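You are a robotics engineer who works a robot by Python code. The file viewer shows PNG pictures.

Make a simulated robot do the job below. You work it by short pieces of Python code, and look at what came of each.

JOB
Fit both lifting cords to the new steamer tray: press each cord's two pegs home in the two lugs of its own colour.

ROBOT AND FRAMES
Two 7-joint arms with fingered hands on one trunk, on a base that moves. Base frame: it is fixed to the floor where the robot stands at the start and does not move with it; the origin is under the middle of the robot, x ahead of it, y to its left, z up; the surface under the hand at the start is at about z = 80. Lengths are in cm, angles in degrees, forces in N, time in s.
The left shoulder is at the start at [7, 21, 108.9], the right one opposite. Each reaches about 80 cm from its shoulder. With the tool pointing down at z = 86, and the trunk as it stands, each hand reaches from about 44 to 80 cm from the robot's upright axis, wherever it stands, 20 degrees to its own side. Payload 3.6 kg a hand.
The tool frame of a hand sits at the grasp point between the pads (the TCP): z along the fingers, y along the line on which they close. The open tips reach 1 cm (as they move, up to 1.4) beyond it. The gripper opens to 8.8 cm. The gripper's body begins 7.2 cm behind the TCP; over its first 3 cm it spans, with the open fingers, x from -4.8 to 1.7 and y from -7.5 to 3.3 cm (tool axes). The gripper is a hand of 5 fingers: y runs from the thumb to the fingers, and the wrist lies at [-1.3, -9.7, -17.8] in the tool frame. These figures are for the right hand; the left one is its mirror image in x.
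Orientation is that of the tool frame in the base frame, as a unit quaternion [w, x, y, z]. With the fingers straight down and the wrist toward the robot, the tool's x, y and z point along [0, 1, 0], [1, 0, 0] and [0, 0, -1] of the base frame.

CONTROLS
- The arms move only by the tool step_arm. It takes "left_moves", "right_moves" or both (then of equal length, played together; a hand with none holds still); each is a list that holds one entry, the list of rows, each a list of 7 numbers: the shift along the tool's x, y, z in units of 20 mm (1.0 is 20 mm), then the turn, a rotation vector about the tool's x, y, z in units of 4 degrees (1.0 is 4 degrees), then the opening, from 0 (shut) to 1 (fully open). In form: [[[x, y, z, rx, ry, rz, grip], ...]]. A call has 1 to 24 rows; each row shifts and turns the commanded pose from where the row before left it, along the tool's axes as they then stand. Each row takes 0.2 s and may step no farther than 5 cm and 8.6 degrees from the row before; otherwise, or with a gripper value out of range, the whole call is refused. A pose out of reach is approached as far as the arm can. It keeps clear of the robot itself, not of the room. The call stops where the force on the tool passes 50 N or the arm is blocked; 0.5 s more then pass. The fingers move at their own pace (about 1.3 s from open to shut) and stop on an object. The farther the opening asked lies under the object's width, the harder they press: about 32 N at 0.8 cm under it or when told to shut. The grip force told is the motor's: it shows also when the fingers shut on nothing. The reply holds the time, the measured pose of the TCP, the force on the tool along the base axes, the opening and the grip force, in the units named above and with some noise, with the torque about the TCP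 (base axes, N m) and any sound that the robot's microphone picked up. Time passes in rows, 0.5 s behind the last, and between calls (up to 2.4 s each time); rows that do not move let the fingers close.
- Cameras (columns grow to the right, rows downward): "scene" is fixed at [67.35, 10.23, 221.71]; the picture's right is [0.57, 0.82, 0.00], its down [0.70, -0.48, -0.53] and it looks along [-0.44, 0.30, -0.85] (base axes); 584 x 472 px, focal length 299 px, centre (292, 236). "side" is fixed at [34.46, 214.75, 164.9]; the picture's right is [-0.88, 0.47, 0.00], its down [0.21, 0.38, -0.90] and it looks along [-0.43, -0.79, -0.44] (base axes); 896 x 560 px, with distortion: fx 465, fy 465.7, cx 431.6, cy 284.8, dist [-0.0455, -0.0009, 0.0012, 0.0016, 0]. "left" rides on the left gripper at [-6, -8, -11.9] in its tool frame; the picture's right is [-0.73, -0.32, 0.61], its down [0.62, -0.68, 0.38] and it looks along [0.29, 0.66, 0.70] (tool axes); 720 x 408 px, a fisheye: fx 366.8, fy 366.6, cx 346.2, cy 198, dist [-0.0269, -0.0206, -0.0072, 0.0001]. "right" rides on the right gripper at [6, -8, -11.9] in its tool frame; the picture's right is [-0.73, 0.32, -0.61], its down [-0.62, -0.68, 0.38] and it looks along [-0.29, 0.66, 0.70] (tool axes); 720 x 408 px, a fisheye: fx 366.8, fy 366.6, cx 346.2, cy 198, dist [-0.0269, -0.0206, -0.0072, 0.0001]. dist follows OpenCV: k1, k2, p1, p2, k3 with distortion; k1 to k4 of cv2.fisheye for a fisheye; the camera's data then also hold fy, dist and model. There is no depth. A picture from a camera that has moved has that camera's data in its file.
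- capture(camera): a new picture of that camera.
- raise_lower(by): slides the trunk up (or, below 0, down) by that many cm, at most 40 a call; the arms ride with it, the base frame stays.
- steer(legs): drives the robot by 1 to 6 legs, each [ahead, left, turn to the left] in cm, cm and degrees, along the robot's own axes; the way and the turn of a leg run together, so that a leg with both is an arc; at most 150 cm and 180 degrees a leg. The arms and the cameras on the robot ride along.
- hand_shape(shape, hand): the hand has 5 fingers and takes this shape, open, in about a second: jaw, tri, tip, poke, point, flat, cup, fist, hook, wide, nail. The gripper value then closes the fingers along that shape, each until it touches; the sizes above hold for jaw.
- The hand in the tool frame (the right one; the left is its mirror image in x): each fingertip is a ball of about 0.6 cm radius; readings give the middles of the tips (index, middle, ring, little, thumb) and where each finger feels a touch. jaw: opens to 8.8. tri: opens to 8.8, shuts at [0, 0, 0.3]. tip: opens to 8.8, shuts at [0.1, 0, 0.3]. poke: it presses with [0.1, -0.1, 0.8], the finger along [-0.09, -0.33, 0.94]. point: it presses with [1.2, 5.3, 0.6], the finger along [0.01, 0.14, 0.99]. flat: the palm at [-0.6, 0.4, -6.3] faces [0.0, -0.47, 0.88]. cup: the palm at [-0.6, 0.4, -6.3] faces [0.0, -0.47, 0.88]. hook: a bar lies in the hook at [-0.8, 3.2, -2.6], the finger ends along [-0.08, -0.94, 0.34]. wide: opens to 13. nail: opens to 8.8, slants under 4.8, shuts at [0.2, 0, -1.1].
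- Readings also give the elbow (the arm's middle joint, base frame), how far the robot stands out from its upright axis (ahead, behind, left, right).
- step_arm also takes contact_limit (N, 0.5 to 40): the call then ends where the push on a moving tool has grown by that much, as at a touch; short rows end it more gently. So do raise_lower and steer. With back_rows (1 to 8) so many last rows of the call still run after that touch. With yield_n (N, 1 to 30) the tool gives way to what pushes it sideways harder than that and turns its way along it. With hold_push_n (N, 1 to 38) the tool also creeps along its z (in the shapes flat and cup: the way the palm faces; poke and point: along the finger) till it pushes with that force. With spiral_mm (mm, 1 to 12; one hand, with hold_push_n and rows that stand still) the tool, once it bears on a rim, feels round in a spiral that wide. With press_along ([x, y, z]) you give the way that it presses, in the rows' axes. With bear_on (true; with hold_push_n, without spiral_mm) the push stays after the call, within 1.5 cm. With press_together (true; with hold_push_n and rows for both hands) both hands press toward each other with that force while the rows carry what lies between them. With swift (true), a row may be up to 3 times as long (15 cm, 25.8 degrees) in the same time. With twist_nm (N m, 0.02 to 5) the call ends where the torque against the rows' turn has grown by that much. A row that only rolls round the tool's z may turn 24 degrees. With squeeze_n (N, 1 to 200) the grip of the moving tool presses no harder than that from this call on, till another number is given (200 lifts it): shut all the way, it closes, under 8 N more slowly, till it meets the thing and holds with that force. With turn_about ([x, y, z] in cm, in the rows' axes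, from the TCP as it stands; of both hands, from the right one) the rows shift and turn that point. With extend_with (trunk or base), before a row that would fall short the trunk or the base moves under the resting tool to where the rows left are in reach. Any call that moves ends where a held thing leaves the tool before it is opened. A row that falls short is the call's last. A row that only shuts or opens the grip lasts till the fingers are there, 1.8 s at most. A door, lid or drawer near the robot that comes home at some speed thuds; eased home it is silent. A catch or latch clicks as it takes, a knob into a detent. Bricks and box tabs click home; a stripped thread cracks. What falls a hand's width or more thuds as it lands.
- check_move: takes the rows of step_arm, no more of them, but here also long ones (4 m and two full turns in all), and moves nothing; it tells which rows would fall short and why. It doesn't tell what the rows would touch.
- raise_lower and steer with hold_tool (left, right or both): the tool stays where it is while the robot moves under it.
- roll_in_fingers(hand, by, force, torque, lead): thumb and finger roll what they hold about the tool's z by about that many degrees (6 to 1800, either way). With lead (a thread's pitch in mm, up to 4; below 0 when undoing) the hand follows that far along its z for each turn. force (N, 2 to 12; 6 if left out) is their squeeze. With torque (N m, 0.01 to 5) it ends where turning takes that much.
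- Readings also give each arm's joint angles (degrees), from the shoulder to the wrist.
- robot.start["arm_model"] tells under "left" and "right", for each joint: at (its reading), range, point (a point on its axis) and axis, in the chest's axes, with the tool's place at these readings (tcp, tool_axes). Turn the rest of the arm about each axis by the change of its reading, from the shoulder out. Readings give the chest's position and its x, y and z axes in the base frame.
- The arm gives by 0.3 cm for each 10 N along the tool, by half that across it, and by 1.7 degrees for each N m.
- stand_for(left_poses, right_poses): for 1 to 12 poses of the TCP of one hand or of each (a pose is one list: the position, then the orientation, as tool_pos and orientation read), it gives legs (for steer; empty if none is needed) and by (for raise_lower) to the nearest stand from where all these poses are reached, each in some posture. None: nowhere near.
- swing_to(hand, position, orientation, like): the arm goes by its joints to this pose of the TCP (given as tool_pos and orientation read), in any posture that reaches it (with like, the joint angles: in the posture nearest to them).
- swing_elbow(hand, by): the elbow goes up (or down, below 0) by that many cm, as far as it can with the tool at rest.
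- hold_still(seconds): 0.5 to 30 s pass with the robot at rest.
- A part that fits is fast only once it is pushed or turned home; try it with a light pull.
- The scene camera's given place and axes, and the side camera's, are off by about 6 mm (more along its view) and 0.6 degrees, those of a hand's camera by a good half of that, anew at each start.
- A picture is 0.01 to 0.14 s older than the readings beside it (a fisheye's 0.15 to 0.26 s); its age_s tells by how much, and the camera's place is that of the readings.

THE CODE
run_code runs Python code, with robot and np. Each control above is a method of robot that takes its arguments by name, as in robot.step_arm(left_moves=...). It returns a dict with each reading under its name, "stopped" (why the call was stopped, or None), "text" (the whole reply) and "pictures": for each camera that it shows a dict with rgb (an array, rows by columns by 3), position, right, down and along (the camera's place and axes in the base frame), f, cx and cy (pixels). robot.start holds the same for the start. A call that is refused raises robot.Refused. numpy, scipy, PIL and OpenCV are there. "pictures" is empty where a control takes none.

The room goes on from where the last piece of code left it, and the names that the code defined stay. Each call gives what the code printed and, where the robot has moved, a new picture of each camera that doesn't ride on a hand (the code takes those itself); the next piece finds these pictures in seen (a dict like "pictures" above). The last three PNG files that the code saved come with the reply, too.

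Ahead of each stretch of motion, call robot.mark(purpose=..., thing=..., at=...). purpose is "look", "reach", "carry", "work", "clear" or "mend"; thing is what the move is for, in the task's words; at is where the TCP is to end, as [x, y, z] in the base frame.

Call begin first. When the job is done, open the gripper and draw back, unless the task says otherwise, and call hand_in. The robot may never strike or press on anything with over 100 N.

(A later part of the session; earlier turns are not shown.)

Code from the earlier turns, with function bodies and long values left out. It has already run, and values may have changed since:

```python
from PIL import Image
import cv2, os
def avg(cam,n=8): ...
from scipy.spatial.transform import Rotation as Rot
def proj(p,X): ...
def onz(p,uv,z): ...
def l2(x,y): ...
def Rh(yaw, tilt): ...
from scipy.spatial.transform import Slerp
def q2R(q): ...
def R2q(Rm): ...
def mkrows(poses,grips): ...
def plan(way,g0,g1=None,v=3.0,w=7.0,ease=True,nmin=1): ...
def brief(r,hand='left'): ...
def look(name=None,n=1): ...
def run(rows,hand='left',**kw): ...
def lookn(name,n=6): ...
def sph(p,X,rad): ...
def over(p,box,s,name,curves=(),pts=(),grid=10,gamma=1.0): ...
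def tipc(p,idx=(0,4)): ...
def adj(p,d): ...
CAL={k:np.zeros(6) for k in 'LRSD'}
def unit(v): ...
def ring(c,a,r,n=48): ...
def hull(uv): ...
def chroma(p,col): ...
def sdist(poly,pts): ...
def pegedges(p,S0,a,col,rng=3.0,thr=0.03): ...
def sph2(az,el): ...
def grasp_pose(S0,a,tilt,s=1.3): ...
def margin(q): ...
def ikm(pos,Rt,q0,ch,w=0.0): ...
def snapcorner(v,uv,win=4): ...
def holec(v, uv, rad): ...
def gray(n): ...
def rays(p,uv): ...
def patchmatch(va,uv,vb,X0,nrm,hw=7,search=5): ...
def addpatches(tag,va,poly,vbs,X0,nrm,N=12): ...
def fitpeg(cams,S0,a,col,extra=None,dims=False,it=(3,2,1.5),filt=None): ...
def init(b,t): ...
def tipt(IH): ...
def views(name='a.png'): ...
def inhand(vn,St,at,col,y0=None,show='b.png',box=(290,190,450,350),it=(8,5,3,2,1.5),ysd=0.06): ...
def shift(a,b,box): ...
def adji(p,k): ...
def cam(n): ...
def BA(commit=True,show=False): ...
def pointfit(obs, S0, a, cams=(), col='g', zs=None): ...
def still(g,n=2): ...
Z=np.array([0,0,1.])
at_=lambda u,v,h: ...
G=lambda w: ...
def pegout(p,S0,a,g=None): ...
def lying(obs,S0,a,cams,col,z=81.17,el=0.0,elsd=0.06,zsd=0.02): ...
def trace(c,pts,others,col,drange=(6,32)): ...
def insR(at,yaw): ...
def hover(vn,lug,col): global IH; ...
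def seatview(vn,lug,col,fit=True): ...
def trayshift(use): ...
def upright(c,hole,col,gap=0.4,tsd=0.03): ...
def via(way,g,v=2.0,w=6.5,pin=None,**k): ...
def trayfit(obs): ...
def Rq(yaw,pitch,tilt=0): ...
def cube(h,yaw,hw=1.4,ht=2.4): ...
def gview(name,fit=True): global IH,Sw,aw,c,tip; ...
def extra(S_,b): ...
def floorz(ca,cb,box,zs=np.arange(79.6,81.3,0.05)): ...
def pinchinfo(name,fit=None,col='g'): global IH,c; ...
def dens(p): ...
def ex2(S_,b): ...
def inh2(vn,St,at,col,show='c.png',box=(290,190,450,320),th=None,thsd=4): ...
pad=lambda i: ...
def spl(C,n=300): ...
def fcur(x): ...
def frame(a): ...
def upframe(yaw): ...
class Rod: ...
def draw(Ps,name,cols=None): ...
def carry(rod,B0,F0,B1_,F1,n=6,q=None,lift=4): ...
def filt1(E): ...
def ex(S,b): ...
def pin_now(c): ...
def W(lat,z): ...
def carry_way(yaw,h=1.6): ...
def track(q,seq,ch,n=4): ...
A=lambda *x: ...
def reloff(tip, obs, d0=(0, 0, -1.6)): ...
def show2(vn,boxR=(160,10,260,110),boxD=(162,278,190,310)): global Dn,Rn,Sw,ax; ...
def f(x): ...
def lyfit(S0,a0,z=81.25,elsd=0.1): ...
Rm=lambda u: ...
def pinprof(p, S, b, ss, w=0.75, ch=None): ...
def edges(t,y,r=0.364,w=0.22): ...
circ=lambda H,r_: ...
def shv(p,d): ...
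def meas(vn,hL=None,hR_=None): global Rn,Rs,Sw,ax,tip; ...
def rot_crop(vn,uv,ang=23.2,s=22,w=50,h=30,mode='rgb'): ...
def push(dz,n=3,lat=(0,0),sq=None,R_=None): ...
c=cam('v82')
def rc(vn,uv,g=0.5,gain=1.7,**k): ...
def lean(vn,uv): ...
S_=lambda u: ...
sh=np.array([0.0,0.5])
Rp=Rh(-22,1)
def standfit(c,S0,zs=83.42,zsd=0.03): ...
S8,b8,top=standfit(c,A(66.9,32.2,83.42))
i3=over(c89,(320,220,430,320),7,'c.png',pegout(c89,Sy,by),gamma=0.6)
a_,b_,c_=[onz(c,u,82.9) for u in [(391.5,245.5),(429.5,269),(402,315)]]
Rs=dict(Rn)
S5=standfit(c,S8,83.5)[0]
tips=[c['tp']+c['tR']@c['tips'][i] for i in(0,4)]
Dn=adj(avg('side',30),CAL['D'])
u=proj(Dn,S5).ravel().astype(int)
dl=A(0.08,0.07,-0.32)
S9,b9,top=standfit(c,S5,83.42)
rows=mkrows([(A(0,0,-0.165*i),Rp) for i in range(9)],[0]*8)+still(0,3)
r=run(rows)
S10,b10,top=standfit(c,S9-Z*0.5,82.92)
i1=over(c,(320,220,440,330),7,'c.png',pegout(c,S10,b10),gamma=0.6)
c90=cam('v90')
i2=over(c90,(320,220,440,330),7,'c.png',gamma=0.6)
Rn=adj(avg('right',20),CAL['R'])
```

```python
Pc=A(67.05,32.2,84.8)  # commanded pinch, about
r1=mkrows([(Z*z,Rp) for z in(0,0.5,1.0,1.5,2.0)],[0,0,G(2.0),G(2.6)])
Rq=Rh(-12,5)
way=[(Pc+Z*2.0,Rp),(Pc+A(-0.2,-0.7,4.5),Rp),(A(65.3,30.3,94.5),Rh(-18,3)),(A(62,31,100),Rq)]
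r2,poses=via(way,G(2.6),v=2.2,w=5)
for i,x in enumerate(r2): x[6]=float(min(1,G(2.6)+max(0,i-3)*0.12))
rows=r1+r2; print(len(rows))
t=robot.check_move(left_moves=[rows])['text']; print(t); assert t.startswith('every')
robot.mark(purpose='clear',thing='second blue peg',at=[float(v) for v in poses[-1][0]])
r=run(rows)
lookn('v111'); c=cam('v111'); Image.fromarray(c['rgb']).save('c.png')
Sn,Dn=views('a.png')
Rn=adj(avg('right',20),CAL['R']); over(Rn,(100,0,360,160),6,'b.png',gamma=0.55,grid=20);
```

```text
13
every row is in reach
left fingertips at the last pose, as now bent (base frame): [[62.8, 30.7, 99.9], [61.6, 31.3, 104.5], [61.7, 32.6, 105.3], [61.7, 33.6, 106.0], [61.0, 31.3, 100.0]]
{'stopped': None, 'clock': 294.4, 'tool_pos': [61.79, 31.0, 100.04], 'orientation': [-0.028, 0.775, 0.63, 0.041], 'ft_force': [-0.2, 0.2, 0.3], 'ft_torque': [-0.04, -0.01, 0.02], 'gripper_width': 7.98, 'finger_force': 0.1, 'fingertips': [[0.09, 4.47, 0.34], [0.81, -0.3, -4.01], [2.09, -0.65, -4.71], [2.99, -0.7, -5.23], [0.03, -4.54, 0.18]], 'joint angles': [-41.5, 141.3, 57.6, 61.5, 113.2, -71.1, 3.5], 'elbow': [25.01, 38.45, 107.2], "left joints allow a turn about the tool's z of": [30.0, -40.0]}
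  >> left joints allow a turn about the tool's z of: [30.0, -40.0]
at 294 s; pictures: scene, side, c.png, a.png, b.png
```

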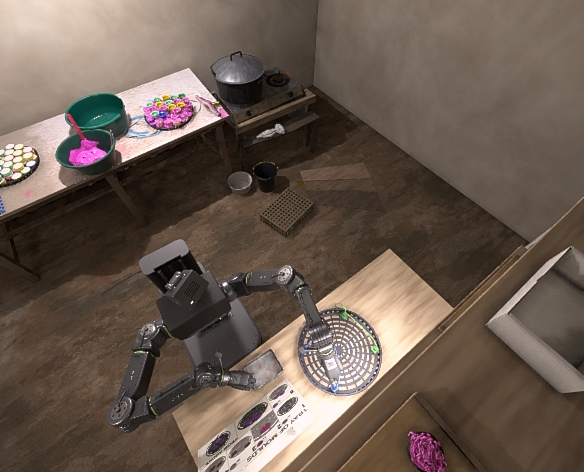

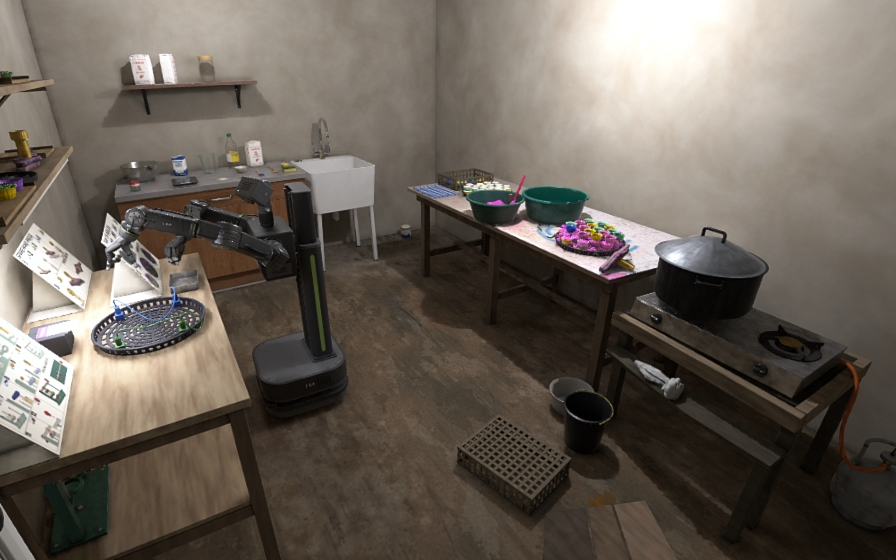

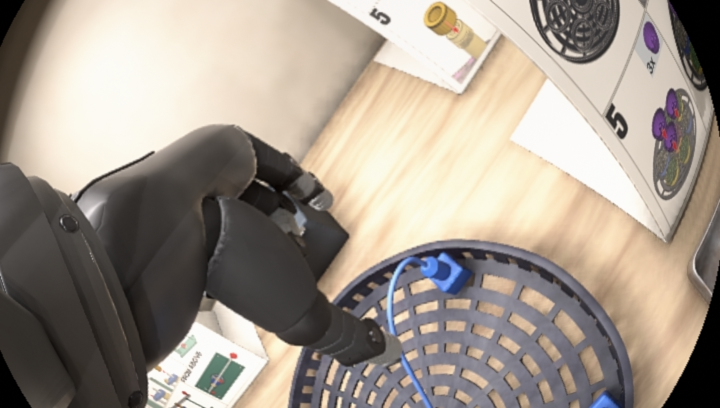

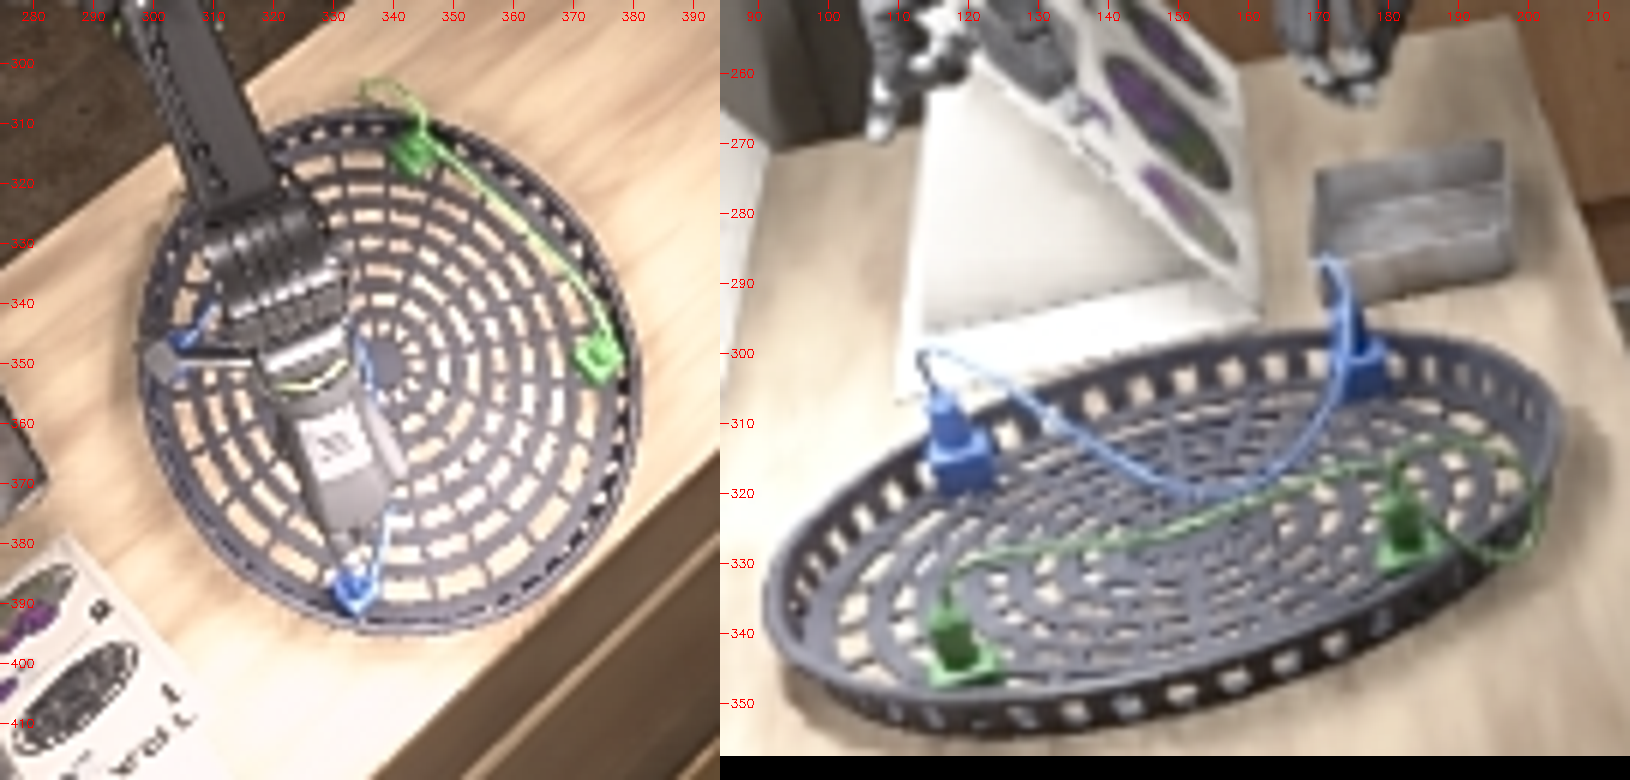

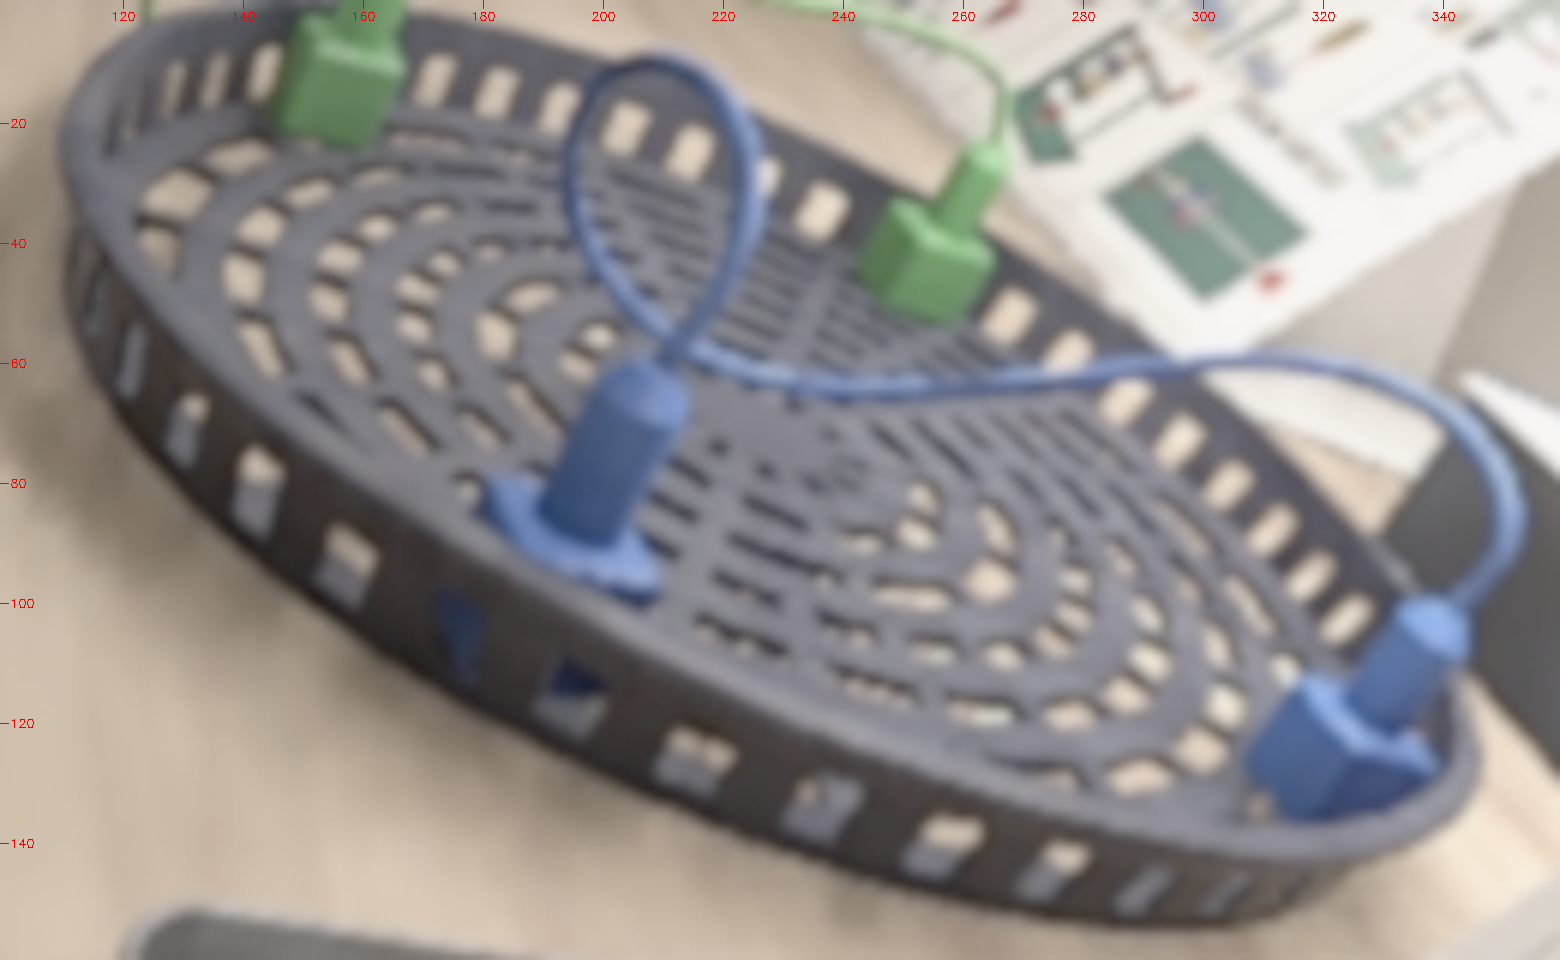

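```python
qr=r['right_orientation']; Rr=Rot.from_quat([qr[1],qr[2],qr[3],qr[0]]).as_matrix(); pr=A(*r['right_tool_pos'])
pl=A(*r['left_tool_pos']); n=8
u=np.linspace(0,1,n+1); u=u-0.25*np.sin(2*np.pi*u)/(2*np.pi)
Rf=Rh(5,5)@Rot.from_euler('x',0,degrees=True).as_matrix(); sl=Slerp([0,1],Rot.from_matrix([Rq,Rf]))
pe=A(52,35,103); per=pr+A(-2,-6,9)
L=mkrows([(pl+(pe-pl)*x,sl(x).as_matrix()) for x in u],[1]*n)+still(1,1)
Rr_=mkrows([(pr+(per-pr)*x,Rr) for x in u],np.linspace(0.15,1,n))+still(1,1)
t=robot.check_move(left_moves=[L],right_moves=[Rr_])['text']; print(t); assert t.startswith('every')
robot.mark(purpose='clear',thing='steamer tray with both cords',at=[float(v) for v in pe])
r=robot.step_arm(left_moves=[L],right_moves=[Rr_]); print(r['text'])
Sn,Dn=views('a.png')
Rn=avg('right',10); Image.fromarray(Rn['rgb']).save('b.png')
S0_=robot.start['pictures']['scene']['rgb']; box=(170,240,470,472)
Image.fromarray(np.hstack([cv2.resize(x[box[1]:box[3],box[0]:box[2]],None,fx=3,fy=3,interpolation=cv2.INTER_CUBIC) for x in(S0_,Sn['rgb'])])).save('c.png')
```

```text
every row is in reach
left fingertips at the last pose, as now bent (base frame): [[56.6, 35.4, 102.8], [51.7, 35.3, 107.1], [51.3, 36.5, 107.9], [51.1, 37.3, 108.5], [47.5, 34.5, 102.8]]
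right fingertips at the last pose, as now bent (base frame): [[43.0, 1.0, 97.6], [44.1, -0.2, 97.4], [45.0, -1.1, 97.5], [45.9, -2.3, 98.3], [43.2, 0.2, 97.6]]
clock: 296.7
left_tool_pos: [51.98, 35.07, 103.19]
left_orientation: [-0.028, 0.674, 0.737, 0.038]
left_ft_force: [-1.3, 0.4, 0.0]
left_ft_torque: [0.01, 0.0, 0.02]
left_gripper_width: 8.24
left_finger_force: 0.0
left_shape: tip
left_fingertips: [[-0.11, 4.89, 0.21], [0.81, -0.3, -4.01], [2.09, -0.65, -4.71], [2.99, -0.7, -5.23], [0.04, -4.98, 0.08]]
left_joint angles: [-16.8, 134.2, 39.4, 83.2, 110.7, -74.6, 24.8]
left_elbow: [15.49, 41.71, 110.46]
right_tool_pos: [43.05, 0.1, 97.77]
right_orientation: [0.005, 0.364, 0.909, 0.203]
right_ft_force: [-0.4, 0.1, 0.1]
right_ft_torque: [0.03, -0.02, 0.01]
right_gripper_width: 8.7
right_finger_force: 0.1
right_shape: jaw
right_fingertips: [[0.45, 4.76, 0.28], [-1.07, 4.96, 0.28], [-2.32, 4.89, -0.04], [-3.57, 4.56, -1.51], [0.0, -4.92, 0.15]]
right_joint angles: [117.8, 44.5, -79.2, 118.9, 92.5, -53.4, 43.9]
right_elbow: [28.11, -40.57, 101.29]
left joints allow a turn about the tool's z of: [50.0, -30.0]
right joints allow a turn about the tool's z of: [120.0, -90.0]
trunk travel left (down, up): [-43.0, 51.0]
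robot x, y, heading: [-0.45, -0.07, -0.0]
stands out: [57.8, 26.7, 49.4, 47.1]
chest position: [0.19, 0.09, 89.38]
chest axes: [[1.0, 0.0, -0.0024], [0.0, 1.0, -0.0005], [0.0024, 0.0005, 1.0]]
at 297 s; pictures: scene, side, a.png, b.png, c.png
```

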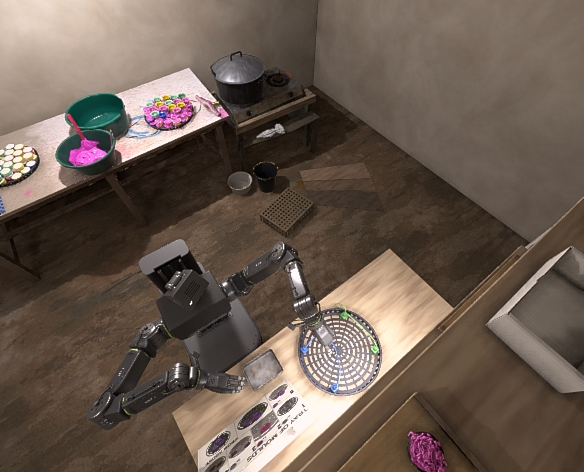

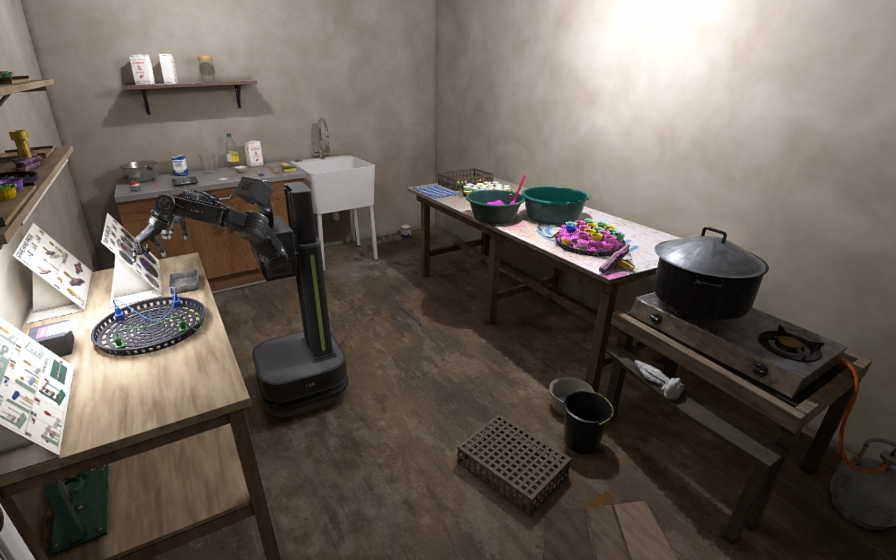

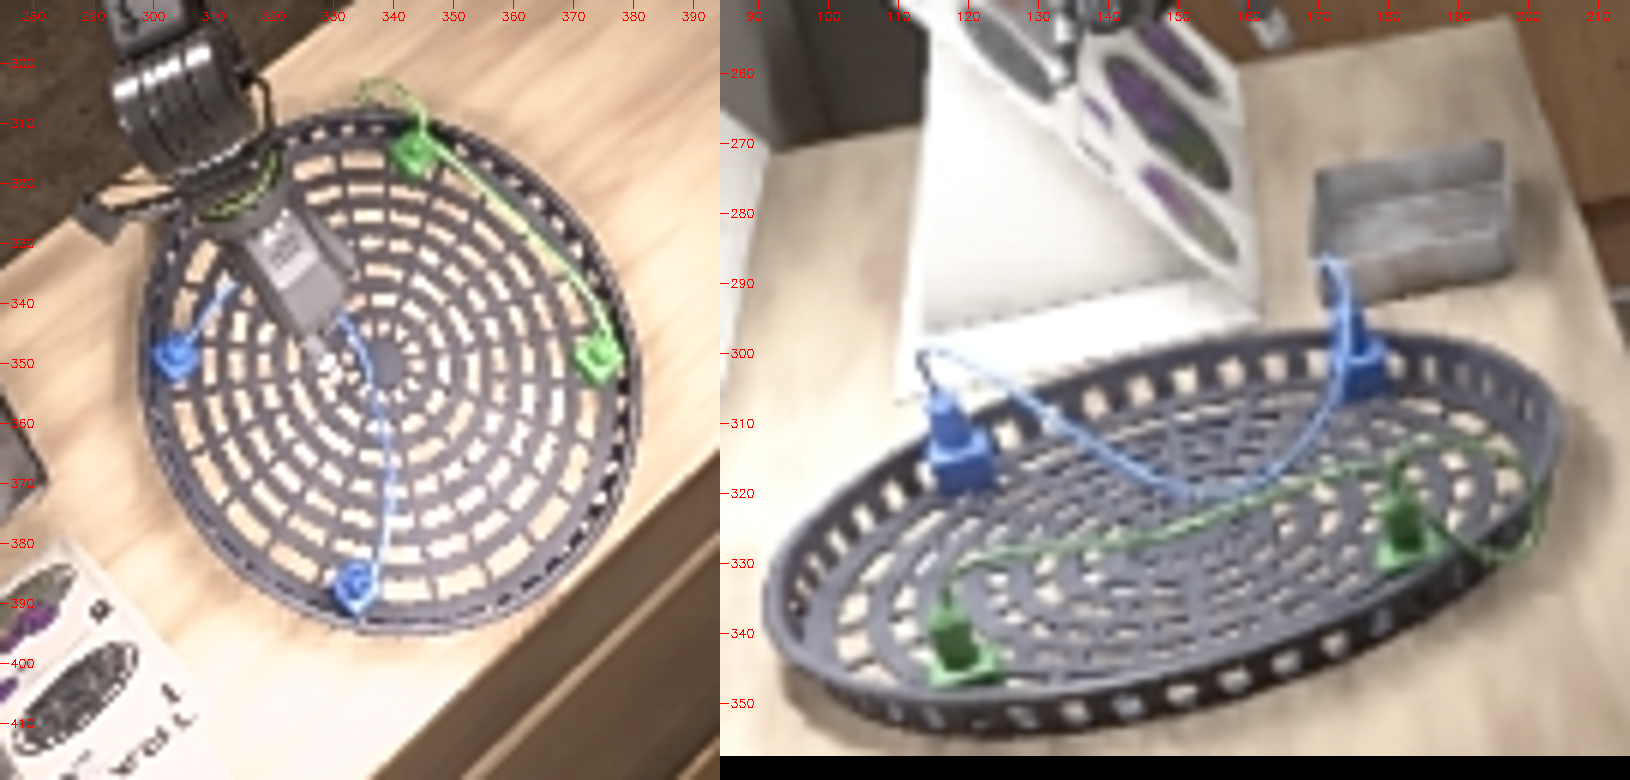

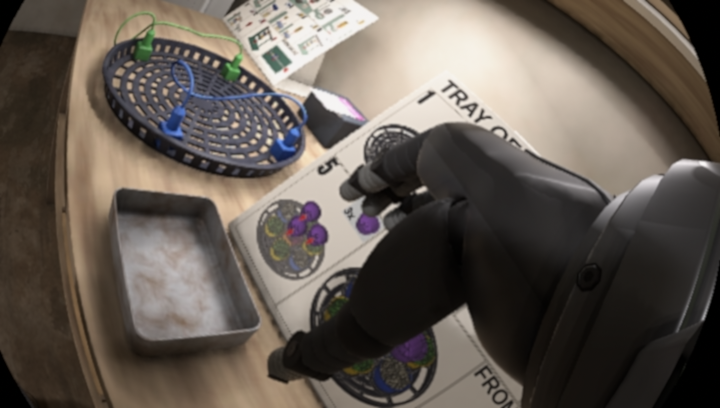

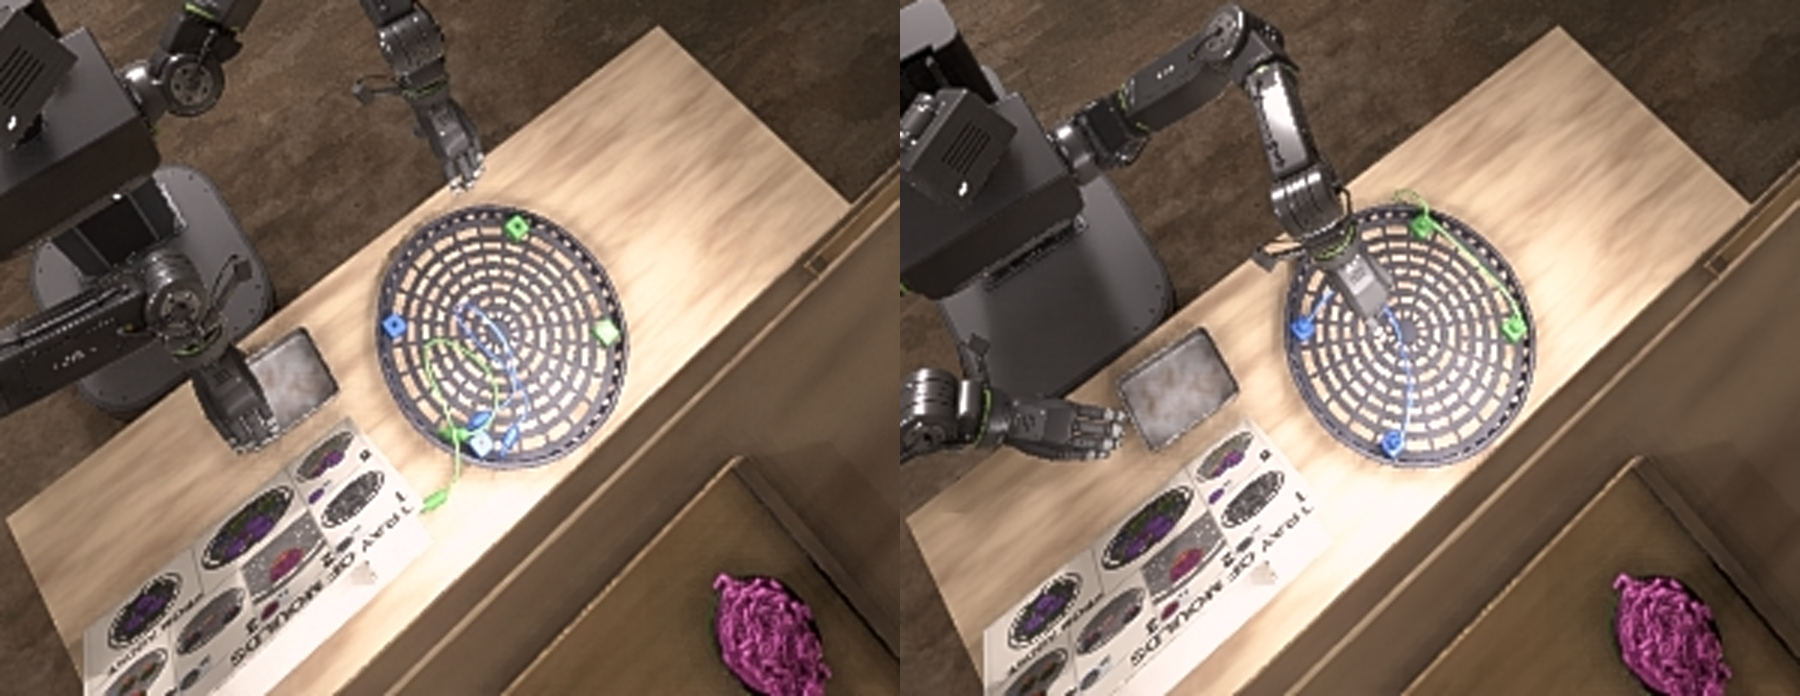

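Request:
hand_in()

```text
Handed in.
```

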